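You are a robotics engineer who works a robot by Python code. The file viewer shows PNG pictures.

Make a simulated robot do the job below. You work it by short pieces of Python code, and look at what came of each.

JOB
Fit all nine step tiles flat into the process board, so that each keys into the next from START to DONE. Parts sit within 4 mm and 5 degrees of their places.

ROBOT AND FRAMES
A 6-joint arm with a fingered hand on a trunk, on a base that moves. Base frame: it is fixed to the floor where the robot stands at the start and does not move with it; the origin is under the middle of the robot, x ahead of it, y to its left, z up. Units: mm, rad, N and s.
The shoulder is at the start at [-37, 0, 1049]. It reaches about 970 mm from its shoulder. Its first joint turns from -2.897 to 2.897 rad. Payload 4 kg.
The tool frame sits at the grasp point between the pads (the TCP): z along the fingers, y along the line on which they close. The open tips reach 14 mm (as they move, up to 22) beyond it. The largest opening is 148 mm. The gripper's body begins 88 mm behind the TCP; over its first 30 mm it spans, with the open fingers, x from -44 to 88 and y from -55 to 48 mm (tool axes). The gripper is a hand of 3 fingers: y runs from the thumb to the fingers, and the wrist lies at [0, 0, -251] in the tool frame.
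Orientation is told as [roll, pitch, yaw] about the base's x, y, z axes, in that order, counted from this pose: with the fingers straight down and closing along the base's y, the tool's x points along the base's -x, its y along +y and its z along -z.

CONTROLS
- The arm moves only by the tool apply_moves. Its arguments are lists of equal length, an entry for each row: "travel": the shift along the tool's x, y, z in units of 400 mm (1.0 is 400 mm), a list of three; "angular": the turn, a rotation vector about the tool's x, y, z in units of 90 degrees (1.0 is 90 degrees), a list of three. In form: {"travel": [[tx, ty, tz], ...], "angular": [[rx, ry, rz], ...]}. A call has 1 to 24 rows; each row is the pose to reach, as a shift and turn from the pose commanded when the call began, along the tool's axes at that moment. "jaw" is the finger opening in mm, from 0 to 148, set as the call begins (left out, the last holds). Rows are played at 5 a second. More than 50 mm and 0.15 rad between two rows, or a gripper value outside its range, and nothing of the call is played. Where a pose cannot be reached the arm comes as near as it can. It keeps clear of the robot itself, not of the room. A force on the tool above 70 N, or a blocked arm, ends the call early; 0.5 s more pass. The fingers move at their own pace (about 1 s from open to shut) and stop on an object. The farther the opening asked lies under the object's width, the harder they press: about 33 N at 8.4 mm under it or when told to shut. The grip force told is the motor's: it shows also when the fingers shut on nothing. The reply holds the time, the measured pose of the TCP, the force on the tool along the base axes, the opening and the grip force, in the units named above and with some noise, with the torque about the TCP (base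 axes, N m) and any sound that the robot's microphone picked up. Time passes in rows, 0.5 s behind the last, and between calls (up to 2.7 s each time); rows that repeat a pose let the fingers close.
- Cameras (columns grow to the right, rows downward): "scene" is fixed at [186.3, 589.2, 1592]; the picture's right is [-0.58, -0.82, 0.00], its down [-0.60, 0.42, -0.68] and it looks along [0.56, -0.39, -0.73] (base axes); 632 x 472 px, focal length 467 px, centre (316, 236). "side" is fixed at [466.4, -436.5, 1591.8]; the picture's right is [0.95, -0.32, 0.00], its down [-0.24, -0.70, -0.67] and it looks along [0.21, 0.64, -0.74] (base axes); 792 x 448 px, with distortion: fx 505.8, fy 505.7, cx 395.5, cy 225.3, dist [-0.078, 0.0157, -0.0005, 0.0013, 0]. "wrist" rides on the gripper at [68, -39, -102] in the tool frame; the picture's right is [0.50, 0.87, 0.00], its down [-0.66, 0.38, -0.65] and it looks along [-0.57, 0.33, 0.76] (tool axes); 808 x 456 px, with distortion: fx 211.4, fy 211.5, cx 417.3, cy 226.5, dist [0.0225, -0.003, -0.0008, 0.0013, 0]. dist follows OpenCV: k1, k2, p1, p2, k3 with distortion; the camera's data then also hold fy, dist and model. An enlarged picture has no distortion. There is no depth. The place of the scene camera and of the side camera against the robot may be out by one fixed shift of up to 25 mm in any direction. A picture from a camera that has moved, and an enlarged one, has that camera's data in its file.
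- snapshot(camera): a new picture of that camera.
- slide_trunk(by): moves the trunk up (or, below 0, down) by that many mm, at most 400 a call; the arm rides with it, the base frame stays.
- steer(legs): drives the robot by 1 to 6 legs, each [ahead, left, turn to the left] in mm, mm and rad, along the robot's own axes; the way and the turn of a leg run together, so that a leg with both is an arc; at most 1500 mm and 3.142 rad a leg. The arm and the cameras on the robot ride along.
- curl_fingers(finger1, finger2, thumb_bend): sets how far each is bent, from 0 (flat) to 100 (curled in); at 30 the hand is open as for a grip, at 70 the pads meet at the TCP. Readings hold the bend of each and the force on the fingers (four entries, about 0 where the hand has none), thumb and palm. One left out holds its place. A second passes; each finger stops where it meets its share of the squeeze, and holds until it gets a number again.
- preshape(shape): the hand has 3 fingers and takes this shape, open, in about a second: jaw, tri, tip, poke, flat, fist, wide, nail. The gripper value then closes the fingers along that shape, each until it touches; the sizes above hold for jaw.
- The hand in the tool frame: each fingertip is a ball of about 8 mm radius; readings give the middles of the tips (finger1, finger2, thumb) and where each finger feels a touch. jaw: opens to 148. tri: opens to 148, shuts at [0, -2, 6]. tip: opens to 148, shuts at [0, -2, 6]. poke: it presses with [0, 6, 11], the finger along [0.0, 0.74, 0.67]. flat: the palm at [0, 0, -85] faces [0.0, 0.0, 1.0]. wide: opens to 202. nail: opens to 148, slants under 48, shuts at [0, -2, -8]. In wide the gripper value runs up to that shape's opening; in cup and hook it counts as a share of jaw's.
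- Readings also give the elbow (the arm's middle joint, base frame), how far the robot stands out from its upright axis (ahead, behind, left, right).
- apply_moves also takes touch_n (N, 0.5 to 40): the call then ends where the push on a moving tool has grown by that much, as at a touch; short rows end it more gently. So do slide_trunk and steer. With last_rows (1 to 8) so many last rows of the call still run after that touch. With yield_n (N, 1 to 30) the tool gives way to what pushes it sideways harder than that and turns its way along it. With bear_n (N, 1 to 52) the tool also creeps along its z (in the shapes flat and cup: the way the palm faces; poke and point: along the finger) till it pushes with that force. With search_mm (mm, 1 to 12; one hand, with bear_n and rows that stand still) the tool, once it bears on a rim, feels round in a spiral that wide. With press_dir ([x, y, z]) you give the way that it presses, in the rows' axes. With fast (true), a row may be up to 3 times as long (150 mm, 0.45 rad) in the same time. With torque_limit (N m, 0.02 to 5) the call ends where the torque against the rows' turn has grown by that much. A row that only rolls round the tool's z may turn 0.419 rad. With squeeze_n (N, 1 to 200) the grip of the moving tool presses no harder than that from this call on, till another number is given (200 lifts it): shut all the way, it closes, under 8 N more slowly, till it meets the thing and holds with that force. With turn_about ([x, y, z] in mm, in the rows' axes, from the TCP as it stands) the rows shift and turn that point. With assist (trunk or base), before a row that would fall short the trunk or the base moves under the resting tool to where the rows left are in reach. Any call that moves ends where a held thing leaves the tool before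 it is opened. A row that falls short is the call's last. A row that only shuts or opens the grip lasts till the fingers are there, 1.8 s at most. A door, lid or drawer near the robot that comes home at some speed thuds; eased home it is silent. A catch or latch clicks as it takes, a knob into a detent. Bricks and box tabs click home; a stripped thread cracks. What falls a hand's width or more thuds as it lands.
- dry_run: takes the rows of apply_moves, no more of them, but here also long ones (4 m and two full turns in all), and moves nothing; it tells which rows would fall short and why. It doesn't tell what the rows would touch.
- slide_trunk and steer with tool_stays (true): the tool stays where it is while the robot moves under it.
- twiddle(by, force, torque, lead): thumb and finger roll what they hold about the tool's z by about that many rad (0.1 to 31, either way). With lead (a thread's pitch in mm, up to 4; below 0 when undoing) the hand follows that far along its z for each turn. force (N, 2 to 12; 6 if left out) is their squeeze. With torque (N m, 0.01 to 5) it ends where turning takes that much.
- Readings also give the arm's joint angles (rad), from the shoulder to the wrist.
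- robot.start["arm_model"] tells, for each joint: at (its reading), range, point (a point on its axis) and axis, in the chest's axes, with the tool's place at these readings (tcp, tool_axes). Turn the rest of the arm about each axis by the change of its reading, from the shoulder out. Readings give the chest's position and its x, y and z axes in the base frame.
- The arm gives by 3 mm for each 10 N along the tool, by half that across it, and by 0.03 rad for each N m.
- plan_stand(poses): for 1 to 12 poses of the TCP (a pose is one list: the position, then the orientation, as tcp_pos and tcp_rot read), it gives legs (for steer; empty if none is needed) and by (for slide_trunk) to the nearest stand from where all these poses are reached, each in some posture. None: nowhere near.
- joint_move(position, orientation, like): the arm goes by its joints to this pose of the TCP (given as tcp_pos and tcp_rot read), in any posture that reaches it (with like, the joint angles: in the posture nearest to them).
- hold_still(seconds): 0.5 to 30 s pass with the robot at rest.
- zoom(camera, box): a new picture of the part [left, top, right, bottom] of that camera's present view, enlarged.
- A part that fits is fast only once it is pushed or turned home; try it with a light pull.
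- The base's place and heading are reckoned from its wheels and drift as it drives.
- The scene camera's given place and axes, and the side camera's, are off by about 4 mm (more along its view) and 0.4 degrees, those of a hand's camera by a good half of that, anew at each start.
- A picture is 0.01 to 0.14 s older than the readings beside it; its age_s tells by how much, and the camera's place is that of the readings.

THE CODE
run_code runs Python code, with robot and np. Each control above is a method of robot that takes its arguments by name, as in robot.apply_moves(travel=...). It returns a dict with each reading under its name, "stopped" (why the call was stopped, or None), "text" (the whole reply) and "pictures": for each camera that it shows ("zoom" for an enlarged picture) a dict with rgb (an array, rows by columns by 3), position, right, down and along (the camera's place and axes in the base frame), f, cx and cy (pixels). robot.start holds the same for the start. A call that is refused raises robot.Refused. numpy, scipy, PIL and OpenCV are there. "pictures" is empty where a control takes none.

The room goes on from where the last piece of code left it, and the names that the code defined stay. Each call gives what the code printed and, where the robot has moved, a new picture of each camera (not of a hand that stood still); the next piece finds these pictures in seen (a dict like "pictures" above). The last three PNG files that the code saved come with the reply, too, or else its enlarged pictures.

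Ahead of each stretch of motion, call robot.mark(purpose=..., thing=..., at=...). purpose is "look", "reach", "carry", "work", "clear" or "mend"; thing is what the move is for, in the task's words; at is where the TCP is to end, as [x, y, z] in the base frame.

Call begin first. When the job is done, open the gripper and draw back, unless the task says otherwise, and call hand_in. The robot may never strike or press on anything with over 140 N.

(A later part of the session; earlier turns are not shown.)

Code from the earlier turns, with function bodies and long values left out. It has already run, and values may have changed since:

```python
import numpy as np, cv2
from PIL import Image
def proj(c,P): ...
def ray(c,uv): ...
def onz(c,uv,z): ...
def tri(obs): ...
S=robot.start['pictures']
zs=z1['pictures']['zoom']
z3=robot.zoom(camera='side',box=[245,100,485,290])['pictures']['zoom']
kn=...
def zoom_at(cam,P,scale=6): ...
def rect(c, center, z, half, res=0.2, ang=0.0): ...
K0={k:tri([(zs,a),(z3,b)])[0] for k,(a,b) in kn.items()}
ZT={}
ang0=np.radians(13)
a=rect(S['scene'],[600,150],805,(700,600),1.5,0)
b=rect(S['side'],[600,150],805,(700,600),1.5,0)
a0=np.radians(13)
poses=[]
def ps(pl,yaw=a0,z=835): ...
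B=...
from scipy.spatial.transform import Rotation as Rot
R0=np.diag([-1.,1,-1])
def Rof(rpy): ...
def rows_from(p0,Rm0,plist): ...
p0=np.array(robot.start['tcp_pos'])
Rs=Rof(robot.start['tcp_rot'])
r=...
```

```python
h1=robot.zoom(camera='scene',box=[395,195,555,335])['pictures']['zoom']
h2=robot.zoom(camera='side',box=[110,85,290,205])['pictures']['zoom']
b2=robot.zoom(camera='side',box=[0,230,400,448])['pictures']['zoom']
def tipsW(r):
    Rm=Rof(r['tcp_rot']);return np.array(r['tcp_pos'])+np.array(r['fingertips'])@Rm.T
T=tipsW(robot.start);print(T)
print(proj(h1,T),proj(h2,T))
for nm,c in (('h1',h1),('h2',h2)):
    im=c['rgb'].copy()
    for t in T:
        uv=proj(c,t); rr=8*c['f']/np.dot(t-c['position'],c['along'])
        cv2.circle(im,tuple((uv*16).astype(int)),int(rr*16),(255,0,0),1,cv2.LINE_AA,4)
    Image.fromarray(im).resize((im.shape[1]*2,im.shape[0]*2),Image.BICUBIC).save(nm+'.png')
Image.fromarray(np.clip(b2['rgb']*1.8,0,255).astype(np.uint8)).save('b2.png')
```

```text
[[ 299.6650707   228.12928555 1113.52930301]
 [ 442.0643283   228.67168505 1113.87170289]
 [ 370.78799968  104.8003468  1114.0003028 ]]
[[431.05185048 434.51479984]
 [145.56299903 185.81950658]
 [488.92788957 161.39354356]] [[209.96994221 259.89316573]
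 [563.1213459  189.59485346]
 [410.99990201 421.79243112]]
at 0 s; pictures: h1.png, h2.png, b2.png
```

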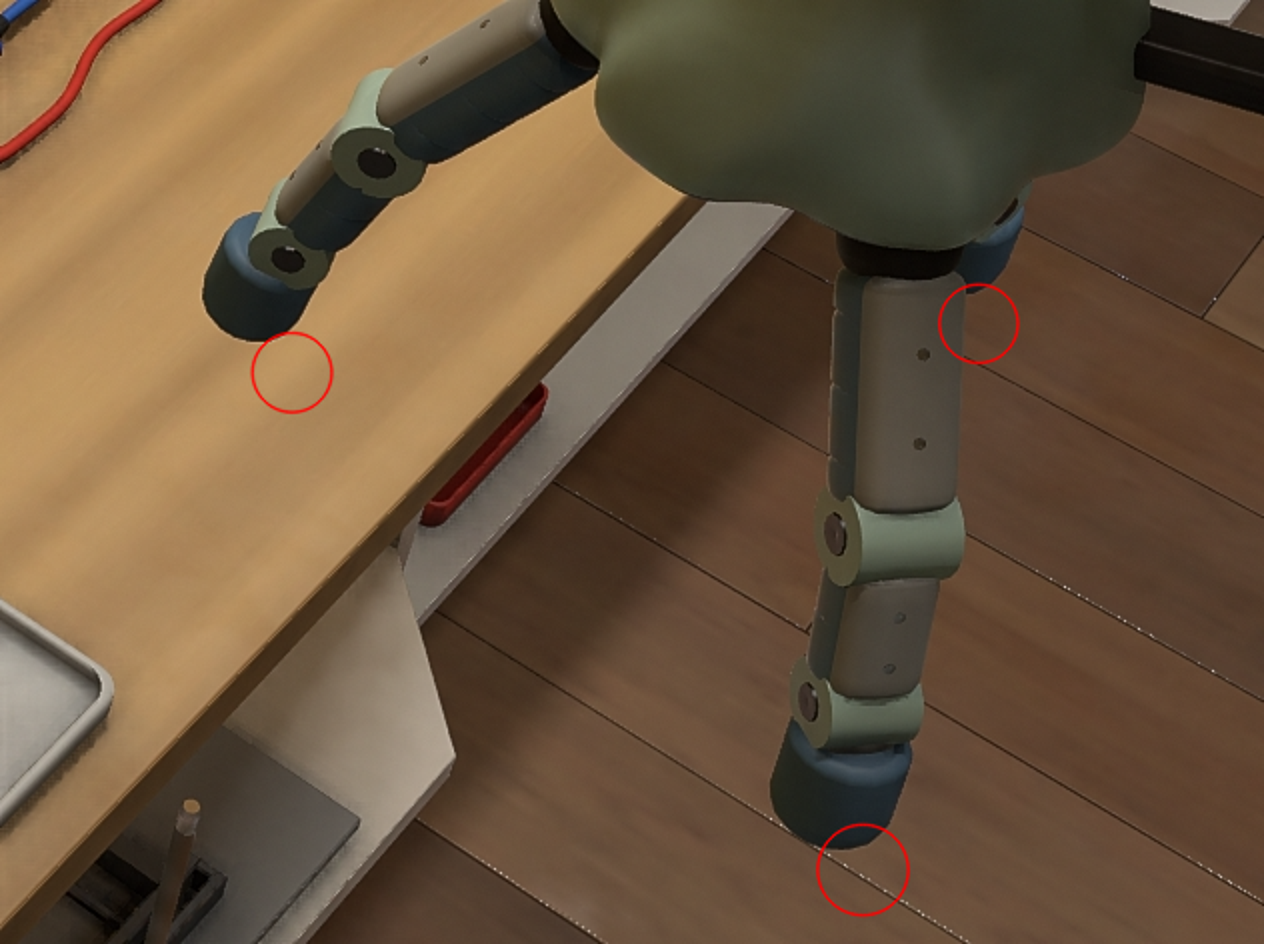

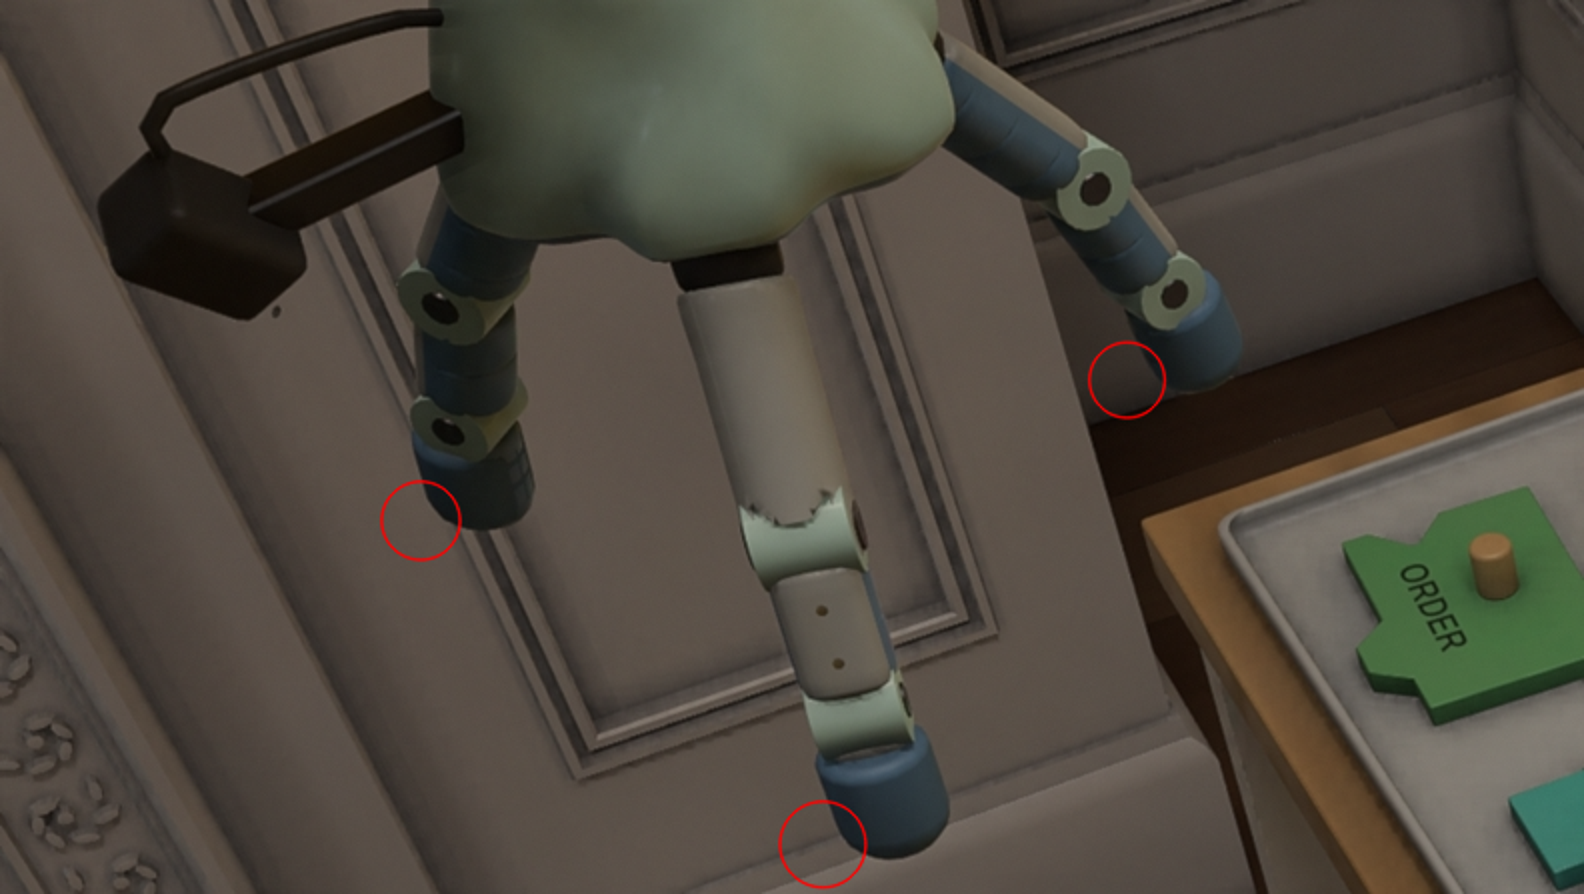

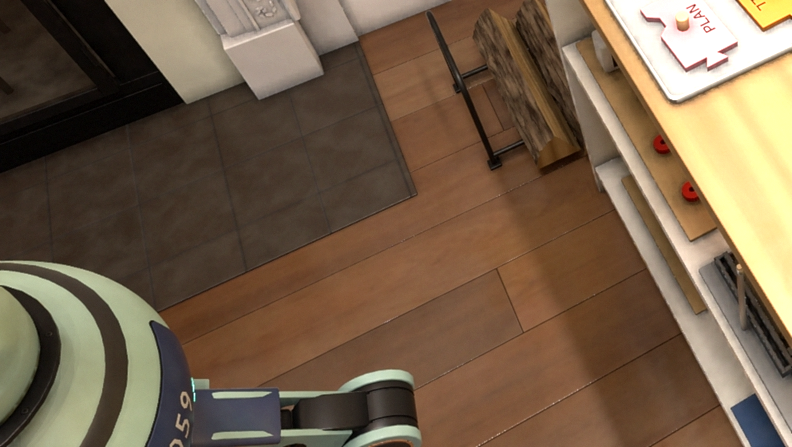

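```python
from scipy import ndimage as ndi
from scipy.optimize import least_squares
grid=(('BILL','MAKE','QUOTE'),('SHIP','CHECK','CALL'),('ORDER','PACK','PLAN'))
PX={'BILL':[(63,135),(405,150),(396,368),(52,353),(55,300),(95,301),(100,178),(61,176)],
'MAKE':[(519,164),(767,54),(807,148),(863,172),(844,229),(854,253),(606,361),(575,290),(621,292),(583,203),(551,236)],
'QUOTE':[(992,135),(1343,142),(1341,249),(1381,288),(1340,326),(1338,359),(987,352),(990,235),(1030,235),(1031,172),(991,171)],
'SHIP':[(59,624),(388,603),(391,645),(431,643),(439,759),(400,762),(402,818),(73,840),(71,813),(109,781),(106,730),(64,703)],
'CHECK':[(529,601),(873,621),(872,646),(830,688),(867,736),(861,837),(664,826),(661,865),(592,861),(594,821),(517,817)],
'CALL':[(1015,613),(1310,599),(1312,639),(1352,637),(1355,693),(1315,695),(1320,814),(1024,828),(1022,787),(1060,720),(1017,655)],
'ORDER':[(84,1069),(387,1092),(371,1307),(319,1304),(287,1342),(242,1338),(215,1296),(70,1285),(72,1255),(115,1217),(78,1173)],
'PACK':[(562,1032),(838,1043),(829,1259),(758,1256),(759,1217),(681,1214),(679,1252),(552,1248),(556,1165),(518,1136),(520,1087),(561,1061)],
'PLAN':[(992,1042),(1328,1027),(1333,1113),(1372,1091),(1375,1176),(1335,1156),(1338,1243),(1163,1251),(1130,1213),(1079,1215),(1050,1256),(1001,1258)]}
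SD={'BILL':{0:(85,154),1:(421,168),2:(414,382),3:(76,368)},'MAKE':{0:(533,179),1:(776,72),5:(862,267),6:(620,374)},'QUOTE':{0:(997,151),1:(1343,159),5:(1338,373),6:(992,365)},
'SHIP':{0:(80,636),1:(405,616),6:(416,828),7:(93,849)},'CHECK':{0:(542,613),1:(880,632),5:(869,845),10:(530,826)},'CALL':{0:(1018,624),1:(1310,611),6:(1319,823),7:(1028,837)},
'ORDER':{0:(105,1077),1:(402,1099),2:(386,1312),7:(89,1289)},'PACK':{0:(573,1039),1:(845,1051),2:(837,1263),7:(564,1251)},'PLAN':{0:(996,1049),1:(1327,1034),6:(1337,1246),11:(1006,1262)}}
def unrect(px,center,z,n,res,ang):
    px=np.asarray(px,float)
    if np.isscalar(n): n=(n,n)
    U=(px[:,0]-(n[0]-1)/2)*res;V=(px[:,1]-(n[1]-1)/2)*res
    ex=np.array([np.sin(ang),-np.cos(ang)]); ey=np.array([np.cos(ang),np.sin(ang)])
    return np.c_[center[0]+U*ex[0]-V*ey[0],center[1]+U*ex[1]-V*ey[1],np.full(len(U),z)]
def sample(c,P):
    uv=proj(c,P)-0.5
    if '_f' not in c: c['_f']=c['rgb'].astype(np.float32)
    return cv2.remap(c['_f'],uv[...,0].astype(np.float32),uv[...,1].astype(np.float32),cv2.INTER_CUBIC,borderValue=(-999,-999,-999))
def edge_pts(c,poly,w=1.5,step=1.0,margin=1.5,up=np.array([0,0,1.]),mins=6):
    # poly: clockwise seen from above. returns list of (edge idx, t, uv, offset, strength, inside colour, outside colour)
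    out=[];s=np.arange(-w-0.6,w+0.601,0.1)
    for i in range(len(poly)):
        a,b=poly[i],poly[(i+1)%len(poly)];L=np.linalg.norm(b-a);d=(b-a)/L;n=np.cross(up,d)
        if L<2*margin+1: continue
        ts=np.linspace(margin,L-margin,max(2,int((L-2*margin)/step)+1))
        P=a+ts[:,None,None]*d+s[None,:,None]*n
        I=(sample(c,P)*2+sample(c,P+0.35*d)+sample(c,P-0.35*d))/4
        G=np.linalg.norm(ndi.gaussian_filter1d(I,2.0,axis=1,order=1,mode='nearest'),axis=2)*10
        for j,t in enumerate(ts):
            if I[j].min()<-100: continue
            g=G[j];k=6+np.argmax(g[6:-6])
            if k<=6 or k>=len(g)-7 or g[k]<mins: continue
            o=s[k]+0.1*0.5*(g[k-1]-g[k+1])/(g[k-1]-2*g[k]+g[k+1])
            out.append((i,t/L,proj(c,a+t*d+o*n),o,g[k],I[j,max(k-12,0)],I[j,min(k+12,len(s)-1)]))
    return out
def refine_poly(c,poly,z,w=1.5):
    for it in range(2):
        E=edge_pts(c,poly,w=w if it==0 else 0.8)
        lines=[]
        for i in range(len(poly)):
            uv=np.array([e[2] for e in E if e[0]==i])
            if len(uv)<3:
                a,b=poly[i,:2],poly[(i+1)%len(poly),:2];d=(b-a)/np.linalg.norm(b-a);lines.append((a,d));continue
            Q=onz(c,uv,z)[:,:2].astype(np.float32)
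            vx,vy,x0,y0=cv2.fitLine(Q,cv2.DIST_L1,0,0.001,0.001).ravel();lines.append((np.array([x0,y0],float),np.array([vx,vy],float)))
        new=[]
        for i in range(len(poly)):
            (p,d),(q,e)=lines[i-1],lines[i]
            t=np.linalg.solve(np.c_[d,-e],q-p);new.append([*(p+t[0]*d),z])
        poly=np.array(new)
    return poly,E
VP={};EE={}
for r,row in enumerate(grid):
    for q,k in enumerate(row):
        off=np.array([q*466,r*466])
        A=unrect(np.array(PX[k])-off,K0[k],819,466,0.3,ang0)
        idx=list(SD[k]);Bq=unrect(np.array([SD[k][i] for i in idx])-off,K0[k],819,466,0.3,ang0)
        M=np.linalg.lstsq(np.c_[A[idx,:2],np.ones(4)],Bq[:,:2],rcond=None)[0]
        Bp=np.c_[np.c_[A[:,:2],np.ones(len(A))]@M,A[:,2]]
        VP[k]={};EE[k]={}
        for cam,pp in (('scene',A),('side',Bp)):
            VP[k][cam],EE[k][cam]=refine_poly(ZT[k][cam],pp,819)
        print(k,np.abs(VP[k]['scene']-A).max().round(2),np.abs(VP[k]['side']-Bp).max().round(2))
        Ps=np.array([tri([(ZT[k]['scene'],proj(ZT[k]['scene'],a)),(ZT[k]['side'],proj(ZT[k]['side'],b))])[0] for a,b in zip(VP[k]['scene'],VP[k]['side'])]);print(Ps[:,2].round(1))
# board zooms
BZ={}
bc=np.array([929.,-5.]);ex=np.array([np.sin(ang0),-np.cos(ang0)]); ey=np.array([np.cos(ang0),np.sin(ang0)])
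for cam in ('scene','side'):
    BZ[cam]=[zoom_at(cam,[*(bc+u*ex+v*ey),828],6) for v in (85,-85) for u in (-130,0,130)]
def mosaic(cs,center,z,half,res,ang):
    acc=0;ws=0
    for c in cs:
        H,W=c['rgb'].shape[:2]
        wt=np.minimum.outer(np.minimum(np.arange(H),np.arange(H)[::-1]),np.minimum(np.arange(W),np.arange(W)[::-1])).astype(np.float32)**3
        c2=dict(c);c2['cx']-=.5;c2['cy']-=.5;c2['rgb']=np.dstack([c['rgb'].astype(np.float32),wt])
        m=rect(c2,center,z,half,res,ang);w=np.clip(m[...,3:],0,None);acc=acc+m[...,:3]*w;ws=ws+w
    return np.clip(acc/(ws+1e-6),0,255).astype(np.uint8)
for cam in BZ: Image.fromarray(mosaic(BZ[cam],bc,828,(190,135),0.25,ang0)).save(f'board_{cam}.png')
```

```text
BILL 1.2 0.87
[814.3 816.  815.8 815.2 814.5 815.2 815.  815.6]
MAKE 1.22 1.46
[816.6 817.4 817.6 818.2 817.6 817.5 816.9 816.8 816.4 816.9 816.7]
QUOTE 1.08 0.55
[817.8 818.9 818.9 819.2 818.9 818.9 817.8 817.8 818.  818.1 818. ]
SHIP 1.12 0.94
[815.  816.1 815.4 816.1 815.6 815.9 815.4 815.2 814.9 814.2 814.7 815.2]
CHECK 1.75 0.97
[816.3 817.5 817.2 817.2 817.6 817.3 816.8 816.6 816.8 816.4 816.6]
CALL 0.88 0.79
[818.  819.  818.9 819.1 819.1 819.  819.  818.2 817.9 818.4 818.1]
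ORDER 0.72 0.95
[814.8 815.7 815.6 815.3 815.9 815.4 815.1 814.8 814.7 814.5 815.1]
PACK 1.15 1.03
[817.  817.4 817.4 817.8 817.3 816.7 816.8 817.  816.3 816.8 816.6 816.3]
PLAN 0.96 0.91
[817.7 818.8 819.  819.  819.1 819.1 818.9 818.4 818.4 818.2 817.6 817.8]
at 0 s; pictures: board_scene.png, board_side.png
```

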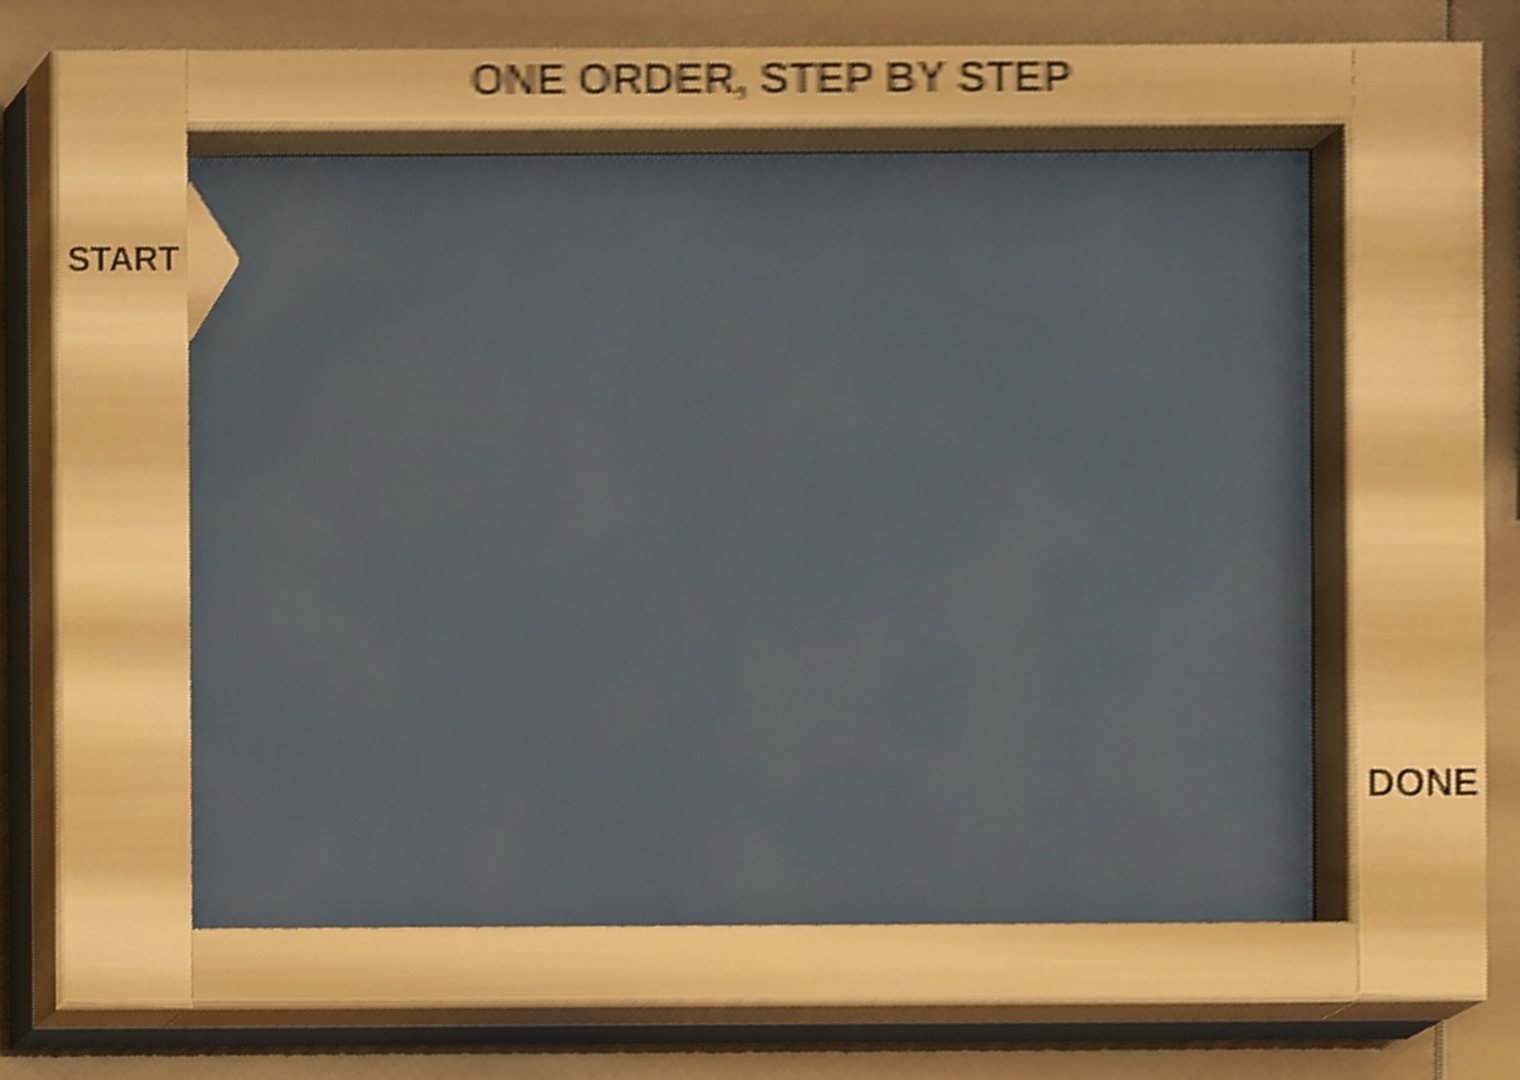

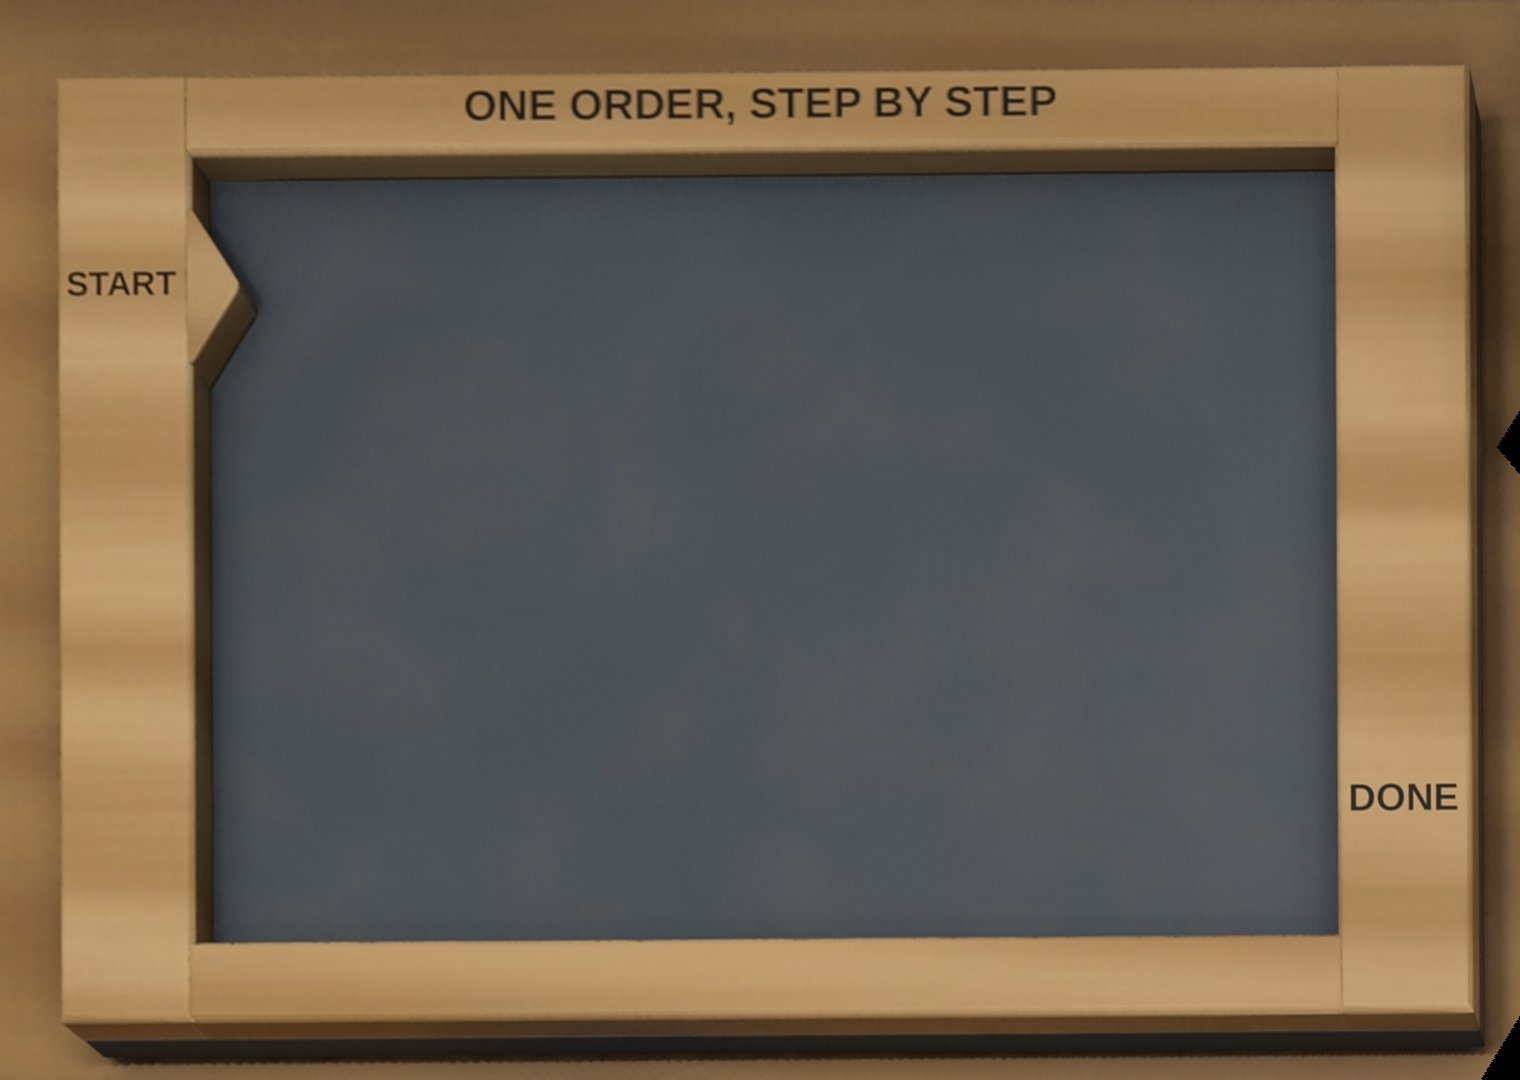

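```python
WZ={k:zoom_at('wrist',[K0[k][0]-15,K0[k][1]-5,810],6) for k in K0}
rows=[]
for r in grid: rows.append(np.hstack([rect(WZ[k],K0[k]-[15,5,0],809,70,0.4,ang0) for k in r]))
Image.fromarray(np.vstack(rows)).save('top_wrist.png')
```

```text
at 0 s; pictures: top_wrist.png
```

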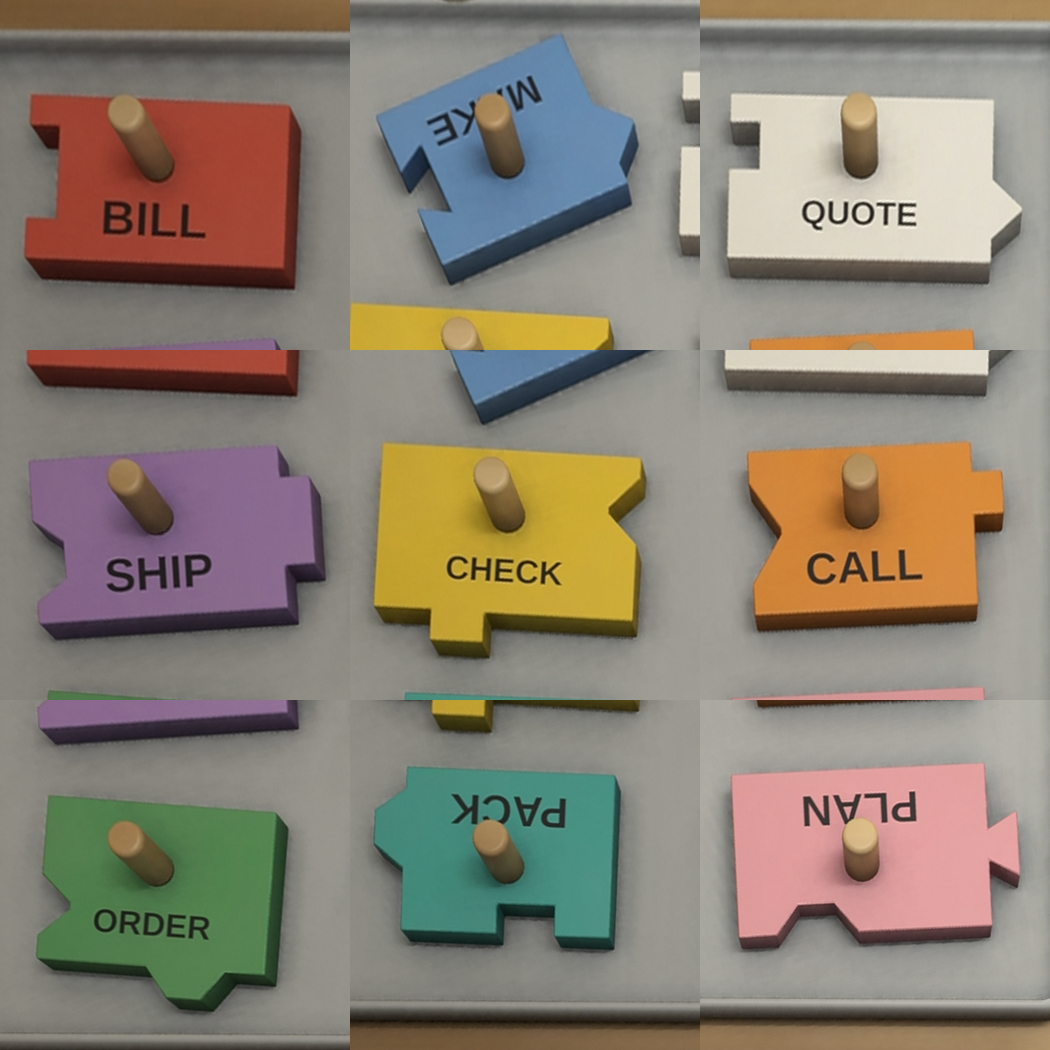

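```python
WD={'BILL':{0:(31,95),1:(289,105),2:(282,269),3:(24,258)},'MAKE':{0:(377,115),1:(562,34),5:(626,181),6:(443,262)},'QUOTE':{0:(731,94),1:(994,99),5:(990,262),6:(728,257)},
'SHIP':{0:(29,461),1:(277,445),6:(287,608),7:(39,624)},'CHECK':{0:(384,444),1:(641,458),5:(633,620),10:(374,605)},'CALL':{0:(748,452),1:(970,442),6:(977,604),7:(755,614)},
'ORDER':{0:(49,796),1:(276,813),2:(264,975),7:(37,958)},'PACK':{0:(408,767),1:(615,775),2:(609,937),7:(401,929)},'PLAN':{0:(732,775),1:(984,764),6:(991,926),11:(739,937)}}
for r,row in enumerate(grid):
    for q,k in enumerate(row):
        A=VP[k]['scene'];idx=list(WD[k])
        Bq=unrect(np.array([WD[k][i] for i in idx])-np.array([q*350,r*350]),K0[k]-[15,5,0],809,350,0.4,ang0)
        M=np.linalg.lstsq(np.c_[A[idx,:2],np.ones(4)],Bq[:,:2],rcond=None)[0]
        Bp=np.c_[np.c_[A[:,:2],np.ones(len(A))]@M,np.full(len(A),809.)]
        ZT[k]['wrist']=WZ[k]
        VP[k]['wrist'],EE[k]['wrist']=refine_poly(WZ[k],Bp,809,2.0)
# board correspondences
ms={cam:mosaic(BZ[cam],bc,828,(190,135),0.25,ang0) for cam in BZ}
g={cam:cv2.GaussianBlur(cv2.cvtColor(ms[cam],cv2.COLOR_RGB2GRAY).astype(np.float32),(0,0),1.5) for cam in ms}
bp=[]
for (x,y,hw,hh) in [(123,259,58,20),(1422,782,56,20),(520,79,55,22),(655,79,85,22),(830,78,70,22),(1015,77,60,22)]:
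    t=g['scene'][y-hh:y+hh+1,x-hw:x+hw+1];m=cv2.matchTemplate(g['side'],t,cv2.TM_CCOEFF_NORMED)
    m0=np.full_like(m,-1);ys,xs=slice(max(0,y-hh-10),y-hh+45),slice(max(0,x-hw-35),x-hw+15);m0[ys,xs]=m[ys,xs]
    j,i=np.unravel_index(m0.argmax(),m.shape)
    dx=.5*(m[j,i-1]-m[j,i+1])/(m[j,i-1]-2*m[j,i]+m[j,i+1]);dy=.5*(m[j-1,i]-m[j+1,i])/(m[j-1,i]-2*m[j,i]+m[j+1,i])
    print((x,y),i+dx+hw,j+dy+hh,m[j,i])
    bp.append((unrect([(x,y)],bc,828,(1520,1080),.25,ang0)[0],unrect([(i+dx+hw,j+dy+hh)],bc,828,(1520,1080),.25,ang0)[0]))
def nrm(c,P):
    d=np.asarray(P)-c['position'];z=d@c['along'];return np.stack([d@c['right']/z,d@c['down']/z],-1)
def camR(c): 
    M=np.array([c['right'],c['down'],c['along']]).T;u,s,vt=np.linalg.svd(M);return u@vt
def corr(c,p):
    Rm=Rot.from_rotvec(p[:3]).as_matrix()@camR(c);d=dict(c);d['position']=np.array(c['position'])+p[3:6];d['right'],d['down'],d['along']=Rm.T;return d
def nz(c,n,z):
    d=n[:,:1]*c['right']+n[:,1:]*c['down']+c['along'];return c['position']+d*((z-c['position'][2])/d[:,2:3])
base={'scene':ZT['CALL']['scene'],'side':ZT['CALL']['side'],'wrist':WZ['CALL']}
keys=list(K0)
NT={cam:np.vstack([nrm(ZT[k][cam],VP[k][cam]) for k in keys]) for cam in base}
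NB={'scene':nrm(base['scene'],np.array([b[0] for b in bp])),'side':nrm(base['side'],np.array([b[1] for b in bp]))}
def pix2n(c,uv): return (np.array(uv,float)-[c['cx'],c['cy']])/c['f']
F={'scene':([1,0],pix2n(h1,np.array([(252,297),(836,797)])/2)),'side':([0,1,2],pix2n(h2,np.array([(482,487),(1198,350),(890,810)])/2))}
def res(x):
    cs={cam:corr(base[cam],x[6*i:6*i+6]) for i,cam in enumerate(base)}
    sh=x[18:21];zt,zb_=x[21:23];r=[]
    Q={cam:nz(cs[cam],NT[cam],zt)[:,:2] for cam in cs}
    r+=[((Q['scene']-Q['side'])/0.2).ravel(),((Q['wrist']-(Q['scene']+Q['side'])/2)/0.3).ravel()]
    r.append(((nz(cs['scene'],NB['scene'],zb_)-nz(cs['side'],NB['side'],zb_))[:,:2]/0.06).ravel())
    for cam in F: r.append(((nrm(cs[cam],T[F[cam][0]])-F[cam][1])*700/2.5).ravel())
    r+=[x[0:3]/.005,x[6:9]/.005,x[12:15]/.004,(x[3:6]-sh)/4,(x[9:12]-sh)/4,x[15:18]/2,sh/15]
    return np.concatenate(r)
x0=np.zeros(23);x0[21:]=810,820
sol=least_squares(res,x0,loss='soft_l1',x_scale='jac');X=sol.x
np.set_printoptions(suppress=True,linewidth=160,precision=4)
print(X[:18].reshape(3,6),X[18:]);rr=res(X);n=len(NT['scene'])*2
print(rr[:n].std()*.2,rr[n:2*n].std()*.3,rr[2*n:2*n+12]*.06,rr[2*n+12:2*n+22]*2.5)
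print(np.sqrt(np.diag(np.linalg.inv(sol.jac.T@sol.jac))))
```

```text
(123, 259) 120.79782977700233 283.9084232226014 0.97992057
(1422, 782) 1402.7291405498981 796.9134818762541 0.97647953
(520, 79) 512.2125968933105 105.00586736993864 0.951069
(655, 79) 645.6878635287285 104.80611096322536 0.9659919
(830, 78) 818.3397787511349 103.28157460689545 0.9591955
(1015, 77) 1000.97001856938 101.78480096161366 0.97487426
[[ -0.0014   0.0001   0.0006  -6.8889 -10.3811 -22.8886]
 [  0.0034  -0.0001   0.0019 -14.6773   9.3752 -14.2982]
 [ -0.002   -0.0021  -0.0008   1.3085   2.2095  -2.4463]] [ -9.9907  -0.3008 -17.3632 820.042  828.6517]
0.33681583487330463 1.8974646586708277 [ 0.0532  0.0474  0.0068 -0.0003 -0.0375 -0.0471 -0.0104  0.0258 -0.0172 -0.004  -0.0109 -0.0286] [-1.2807  0.4856 -1.7112  1.1096 -0.143   0.393  -0.2296 -0.3429  0.9217  0.9765]
[0.0003 0.0005 0.0026 2.3512 4.5062 5.1516 0.0005 0.0003 0.0026 2.1595 7.069  5.2406 0.0006 0.0005 0.0026 1.1971 1.5887 1.787  4.6293 9.5988 6.9085 3.6019
 3.5185]
at 0 s; pictures: none, as the robot has not moved
```

```python
print(sol.status,sol.nfev,sol.cost)
def show(X):
    cs={cam:corr(base[cam],X[6*i:6*i+6]) for i,cam in enumerate(base)}
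    Q={cam:nz(cs[cam],NT[cam],X[21])[:,:2] for cam in cs};i=0
    for k in keys:
        m=len(VP[k]['scene'])
        print(k,np.linalg.norm(Q['scene']-Q['side'],axis=1)[i:i+m].round(1),np.linalg.norm(Q['wrist']-(Q['scene']+Q['side'])/2,axis=1)[i:i+m].round(1));i+=m
show(X)
```

```text
2 39 323.39968652628903
BILL [1.  0.2 0.4 0.4 0.6 0.3 0.4 0.8] [0.3 0.1 0.1 0.5 0.1 0.4 0.1 0.4]
SHIP [0.6 0.6 0.7 0.3 0.7 0.1 0.7 0.7 0.6 0.9 1.  0.7] [0.3 0.1 0.3 0.7 0.2 0.1 0.2 0.9 2.5 0.7 0.1 2.8]
ORDER [0.2 0.2 0.2 0.4 0.7 1.3 0.  0.4 0.4 0.4 0.7] [0.2 0.2 0.1 0.3 0.7 0.5 0.3 0.3 0.3 0.8 0.8]
MAKE [0.  0.1 0.1 0.8 0.2 0.2 0.2 0.6 1.1 0.1 0.3] [0.2 0.3 0.3 0.5 0.1 0.2 0.6 0.3 0.1 0.1 0.6]
CHECK [0.2 0.1 1.4 0.4 0.2 0.3 0.1 0.2 0.4 0.2 0.3] [0.2 1.1 3.2 0.2 0.2 0.1 0.2 0.2 0.3 0.1 0.2]
PACK [0.7 0.  0.1 1.  0.3 0.2 0.1 0.9 0.2 0.7 0.6 0.2] [ 0.4  0.4 26.   0.3  0.3  0.1  0.1  0.3  0.1  0.8  0.3  0.3]
QUOTE [0.1 0.  0.  0.2 0.1 0.  0.1 0.1 0.2 0.2 0.1] [0.4 0.2 0.  0.1 0.1 0.1 0.2 0.2 0.1 0.1 0.2]
CALL [0.1 0.3 0.1 0.3 0.1 0.2 0.1 0.3 0.4 0.4 0.5] [0.3 0.2 0.2 0.4 0.2 0.2 0.3 0.5 0.6 0.2 1.4]
PLAN [0.2 0.3 0.4 0.3 0.1 0.2 0.2 0.3 0.1 0.2 0.7 0.2] [0.2 0.2 0.2 0.4 0.1 0.  0.1 0.  0.1 0.1 0.1 0.2]
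at 0 s; pictures: none, as the robot has not moved
```

```python
TH=8.0
def good_edge(c,a,b,up=np.array([0,0,1.])):
    d=(b-a)/np.linalg.norm(b-a);n=np.cross(up,d);v=c['position']-(a+b)/2
    wv=TH*(n@v)/(up@v)
    return wv<-0.2 or wv>2.2
def rot2(t): return np.array([[np.cos(t),-np.sin(t)],[np.sin(t),np.cos(t)]])
# local frame: u right, v up as the text reads. world = c + rot2(th) @ local ; upright on the board: th = ang-90deg
TM={}
for k in keys:
    A=VP[k]['scene'][:,:2];d=A[1]-A[0];th=np.arctan2(d[1],d[0])
    if k in('MAKE','PACK','PLAN'): th+=np.pi
    L=(A-K0[k][:2])@rot2(th)
    # rectangle sides
    n=len(L);ax=[]
    for i in range(n):
        e=L[(i+1)%n]-L[i];a=np.degrees(np.arctan2(e[1],e[0]))
        ax.append('h' if min(abs(a),180-abs(a))<8 else 'v' if abs(abs(a)-90)<8 else '-')
    # parameter groups
    grp=[list(range(n)),list(range(n))]
    def uni(g,i,j):
        a,b=g[i],g[j]
        for m in range(n):
            if g[m]==b:g[m]=a
    for i in range(n):
        if ax[i]=='v':uni(grp[0],i,(i+1)%n)
        if ax[i]=='h':uni(grp[1],i,(i+1)%n)
    for i in range(n):
        for j in range(i):
            for t,ci in(('v',0),('h',1)):
                if ax[i]==t and ax[j]==t and abs(L[i,ci]+L[(i+1)%n,ci]-L[j,ci]-L[(j+1)%n,ci])/2<1.5: uni(grp[ci],i,j)
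    ids=sorted(set((ci,grp[ci][i]) for ci in(0,1) for i in range(n)))
    mp=np.array([[ids.index((ci,grp[ci][i])) for ci in(0,1)] for i in range(n)])
    par=np.array([L[mp==j].mean() for j in range(len(ids))])
    TM[k]=dict(mp=mp,par=par,th=th,c=K0[k][:2].copy())
OBS=[]
for k in keys:
    for cam in base:
        c=ZT[k][cam];poly=VP[k][cam]
        if cam=='wrist':
            cs={cm:corr(base[cm],X[6*i:6*i+6]) for i,cm in enumerate(base)}
            Pw=(nz(cs['scene'],nrm(base['scene'],VP[k]['scene']),X[21])+nz(cs['side'],nrm(base['side'],VP[k]['side']),X[21]))/2
            poly=nz(c,nrm(cs['wrist'],Pw),809)
        E=edge_pts(c,poly,w=1.0)
        for i in range(len(poly)):
            if not good_edge(c,poly[i],poly[(i+1)%len(poly)]):continue
            e=[q for q in E if q[0]==i]
            if len(e)<4:continue
            t=np.array([q[1] for q in e]);o=np.array([q[3] for q in e]);nn=pix2n(c,[q[2] for q in e])
            m=np.abs(o-np.polyval(np.polyfit(t,o,1),t))<0.3
            if m.sum()<4:continue
            nn=nn[m]
            for part in np.array_split(nn,max(1,len(nn)//12)): OBS.append((k,cam,i,part.mean(0)))
print(len(OBS))
offs={};o=26
for k in keys: offs[k]=o;o+=1+len(TM[k]['par'])
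OG={(k,cam):(np.array([q[2] for q in OBS if q[0]==k and q[1]==cam]),np.array([q[3] for q in OBS if q[0]==k and q[1]==cam])) for k in keys for cam in base}
def res2(x,parts=False):
    cs={cam:corr(base[cam],x[6*i:6*i+6]) for i,cam in enumerate(base)}
    sh=x[18:21];zt,zb_=x[21:23];r=[];pr={cam:[] for cam in cs}
    for k in keys:
        p=x[offs[k]:offs[k]+1+len(TM[k]['par'])];Wv=TM[k]['c']+p[1:][TM[k]['mp']]@rot2(p[0]).T
        D=np.roll(Wv,-1,0)-Wv;D/=np.linalg.norm(D,axis=1,keepdims=True);N=np.c_[-D[:,1],D[:,0]]
        for ci,cam in enumerate(cs):
            ii,nn=OG[k,cam];Q=nz(cs[cam],nn,zt)[:,:2]
            e=(((Q-Wv[ii])*N[ii]).sum(1)-x[23+ci])*(base[cam]['position'][2]-812)/(cs[cam]['position'][2]-zt);r.append(e/0.12);pr[cam].append(e)
    r.append(((nz(cs['scene'],NB['scene'],zb_)-nz(cs['side'],NB['side'],zb_))[:,:2]/0.06*770/(cs['scene']['position'][2]-zb_)).ravel())
    for cam in F: r.append(((nrm(cs[cam],T[F[cam][0]])-F[cam][1])*700/2.5).ravel())
    r+=[x[0:3]/.005,x[6:9]/.005,x[12:15]/.004,(x[3:6]-sh)/4,(x[9:12]-sh)/4,x[15:18]/2,sh/15,x[23:26]/0.05]
    if parts: return {cam:np.concatenate(pr[cam]).std() for cam in pr},r[27:30]
    return np.concatenate(r)
x0=np.concatenate([np.zeros(21),[810,820,0,0,0]]+[np.r_[TM[k]['th'],TM[k]['par']] for k in keys])
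sol=least_squares(res2,x0,x_scale='jac');sol=least_squares(res2,sol.x,loss='soft_l1',x_scale='jac');X=sol.x
print(X[:18].reshape(3,6),X[18:26]);print(res2(X,True))
print(np.sqrt(np.diag(np.linalg.inv(sol.jac.T@sol.jac)))[:26])
```

```text
641
[[ -0.0013   0.0003   0.0006 -10.2488  -2.8694 -14.197 ]
 [  0.0042  -0.0001   0.0022 -12.5957  -3.0206  -6.3017]
 [ -0.0016  -0.0016  -0.0006   0.5018   1.1637  -0.3674]] [-11.0632  -2.8455  -9.4706 814.2356 823.0009  -0.016    0.003   -0.0227]
({'scene': np.float64(0.09699932101044796), 'side': np.float64(0.09847270854657404), 'wrist': np.float64(0.0821352778523312)}, [array([ 0.049 ,  0.3199,  0.3544,  0.218 , -0.8984, -0.9432, -0.2105,  0.4485, -0.0304,  0.0419,  0.4088, -0.3401]), array([ 0.2614,  0.4468, -0.8564, -0.1739]), array([ 0.294 ,  0.1173, -0.7228,  0.0227,  0.0904, -0.1822])])
[0.0002 0.0004 0.0025 1.6585 2.3551 2.4575 0.0004 0.0003 0.0025 1.9189 3.3715 2.5003 0.0003 0.0003 0.0025 1.0484 1.3704 1.2746 3.1636 3.1283 5.0553 2.0078
 1.9775 0.0252 0.0245 0.0247]
at 0 s; pictures: none, as the robot has not moved
```

```python
CP={cam:X[6*i:6*i+6].copy() for i,cam in enumerate(base)}
ZTOP,ZB=X[21:23]
def fixc(c,cam): return corr(c,CP[cam])
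TILE={}
for k in keys:
    p=X[offs[k]:offs[k]+1+len(TM[k]['par'])];L=p[1:][TM[k]['mp']];Wv=TM[k]['c']+L@rot2(p[0]).T
    cs={cam:fixc(ZT[k][cam],cam) for cam in base}
    # knob top guess
    a,b=kn[k];Pk=tri([(fixc(zs,'scene'),a),(fixc(z3,'side'),b)])[0]
    ctr=Pk[:2].copy()
    for it in range(2):
        A=[];bb=[];ws=[]
        for cam,c in cs.items():
            v=ctr-c['position'][:2];v/=np.linalg.norm(v);n=np.array([-v[1],v[0]])
            s=np.arange(-10,10.01,.1);zz=np.linspace(ZTOP+3,ZTOP+14,12)
            P=np.zeros((len(zz),len(s),3));P[...,:2]=ctr+s[None,:,None]*n;P[...,2]=zz[:,None]
            I=sample(c,P).mean(0);G=np.linalg.norm(ndi.gaussian_filter1d(I,1.5,axis=0,order=1),axis=1)
            l=s[(s>-8.5)&(s<-5.3)][G[(s>-8.5)&(s<-5.3)].argmax()];r_=s[(s<8.5)&(s>5.3)][G[(s<8.5)&(s>5.3)].argmax()]
            A.append(n);bb.append(n@ctr+(l+r_)/2);ws.append(r_-l)
        ctr,rs=np.linalg.lstsq(np.array(A),np.array(bb),rcond=None)[:2]
    L=(Wv-ctr)@rot2(p[0])
    TILE[k]=dict(L=L,pos=np.r_[ctr,ZTOP],th=p[0])
    print(k,ctr.round(1),Pk.round(1),np.round(ws,1),rs,np.degrees(p[0]).round(1));print('   ',L.round(1).tolist())
BZc={cam:[fixc(c,cam) for c in BZ[cam]] for cam in BZ}
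bc=nz(fixc(base['scene'],'scene'),nrm(base['scene'],np.array([[929.,-5,828]])),ZB)[0,:2];print(bc)
for cam in BZ: Image.fromarray(mosaic(BZc[cam],bc,ZB,(190,135),0.25,ang0)).save(f'board_{cam}.png')
```

```text
BILL [702.9 536.5] [703.  536.3 831.6] [13.8 13.9 13.7] [0.0042] -79.3
    [[-51.2, 26.4], [51.2, 26.4], [51.2, -38.2], [-51.2, -38.2], [-51.2, -22.3], [-39.3, -22.3], [-39.3, 14.5], [-51.2, 14.5]]
SHIP [607.7 515.8] [608.5 515.5 831. ] [13.7 13.7 13.8] [0.0034] -73.3
    [[-49.3, 26.3], [49.2, 26.3], [49.2, 13.3], [61.1, 13.3], [61.1, -21.4], [49.2, -21.4], [49.2, -38.3], [-49.3, -38.3], [-49.3, -26.0], [-37.0, -25.3], [-37.0, -3.3], [-49.3, -0.7]]
ORDER [512.9 493.7] [513.6 493.5 831.2] [13.8 13.7 13.8] [0.0101] -81.3
    [[-45.1, 26.4], [45.4, 26.4], [45.4, -38.4], [30.5, -38.4], [20.1, -49.9], [3.5, -49.9], [2.7, -38.4], [-45.1, -38.4], [-45.1, -60.7], [-36.6, -11.6], [-45.1, -7.0]]
MAKE [723.  390.1] [722.6 389.3 832. ] [13.8 13.6 13.7] [0.0012] 127.1
    [[40.3, -38.4], [-40.3, -38.4], [-40.3, -1.1], [-60.3, -2.3], [-40.3, 17.6], [-40.3, 26.4], [40.3, 26.4], [40.3, 3.4], [28.2, 7.6], [28.2, -13.6], [40.3, -20.5]]
CHECK [637.6 383.3] [638.3 383.2 830.2] [13.8 13.7 13.7] [0.0039] -80.3
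    [[-51.0, 26.2], [51.1, 26.2], [51.1, 15.5], [40.8, 9.2], [51.1, -19.8], [51.1, -38.3], [-7.4, -38.3], [-7.4, -50.1], [-28.3, -50.1], [-28.3, -38.3], [-51.0, -38.3]]
PACK [530.8 359.8] [531.4 359.3 831.8] [13.8 13.7 13.7] [0.004] 100.7
    [[41.2, -38.3], [-41.3, -38.3], [-41.3, 26.3], [-19.6, 26.3], [-19.6, 14.4], [3.5, 14.4], [3.5, 26.3], [41.2, 26.3], [41.2, -0.4], [53.2, -5.1], [53.2, 7.5], [41.2, -59.0]]
QUOTE [758.7 274.5] [759.  274.5 831.8] [13.8 13.8 13.8] [0.] -78.2
    [[-52.1, 26.3], [52.2, 26.3], [52.2, 4.4], [61.9, -19.3], [52.2, -29.2], [52.2, -38.4], [-52.1, -38.4], [-52.1, -3.5], [-40.2, -3.5], [-40.2, 15.3], [-52.1, 15.3]]
CALL [667. 252.] [666.9 252.3 831.2] [13.8 13.8 13.8] [0.] -74.3
    [[-44.2, 26.4], [44.2, 26.4], [44.2, 14.5], [56.2, 14.5], [56.2, -2.5], [44.2, -2.5], [44.2, -38.2], [-44.2, -38.2], [-44.2, -38.2], [-34.1, -2.4], [-44.2, 15.3]]
PLAN [560.6 227.4] [560.6 227.9 831.6] [13.8 13.8 13.9] [0.0008] 105.7
    [[50.0, -38.0], [-50.1, -38.0], [-50.1, 2.0], [-62.0, -32.2], [-62.0, 12.1], [-50.1, -5.1], [-50.1, 26.2], [5.7, 26.2], [8.6, 14.5], [5.0, 14.5], [56.4, 26.2], [50.0, 26.2]]
[910.511   -1.7154]
at 0 s; pictures: board_scene.png, board_side.png
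```

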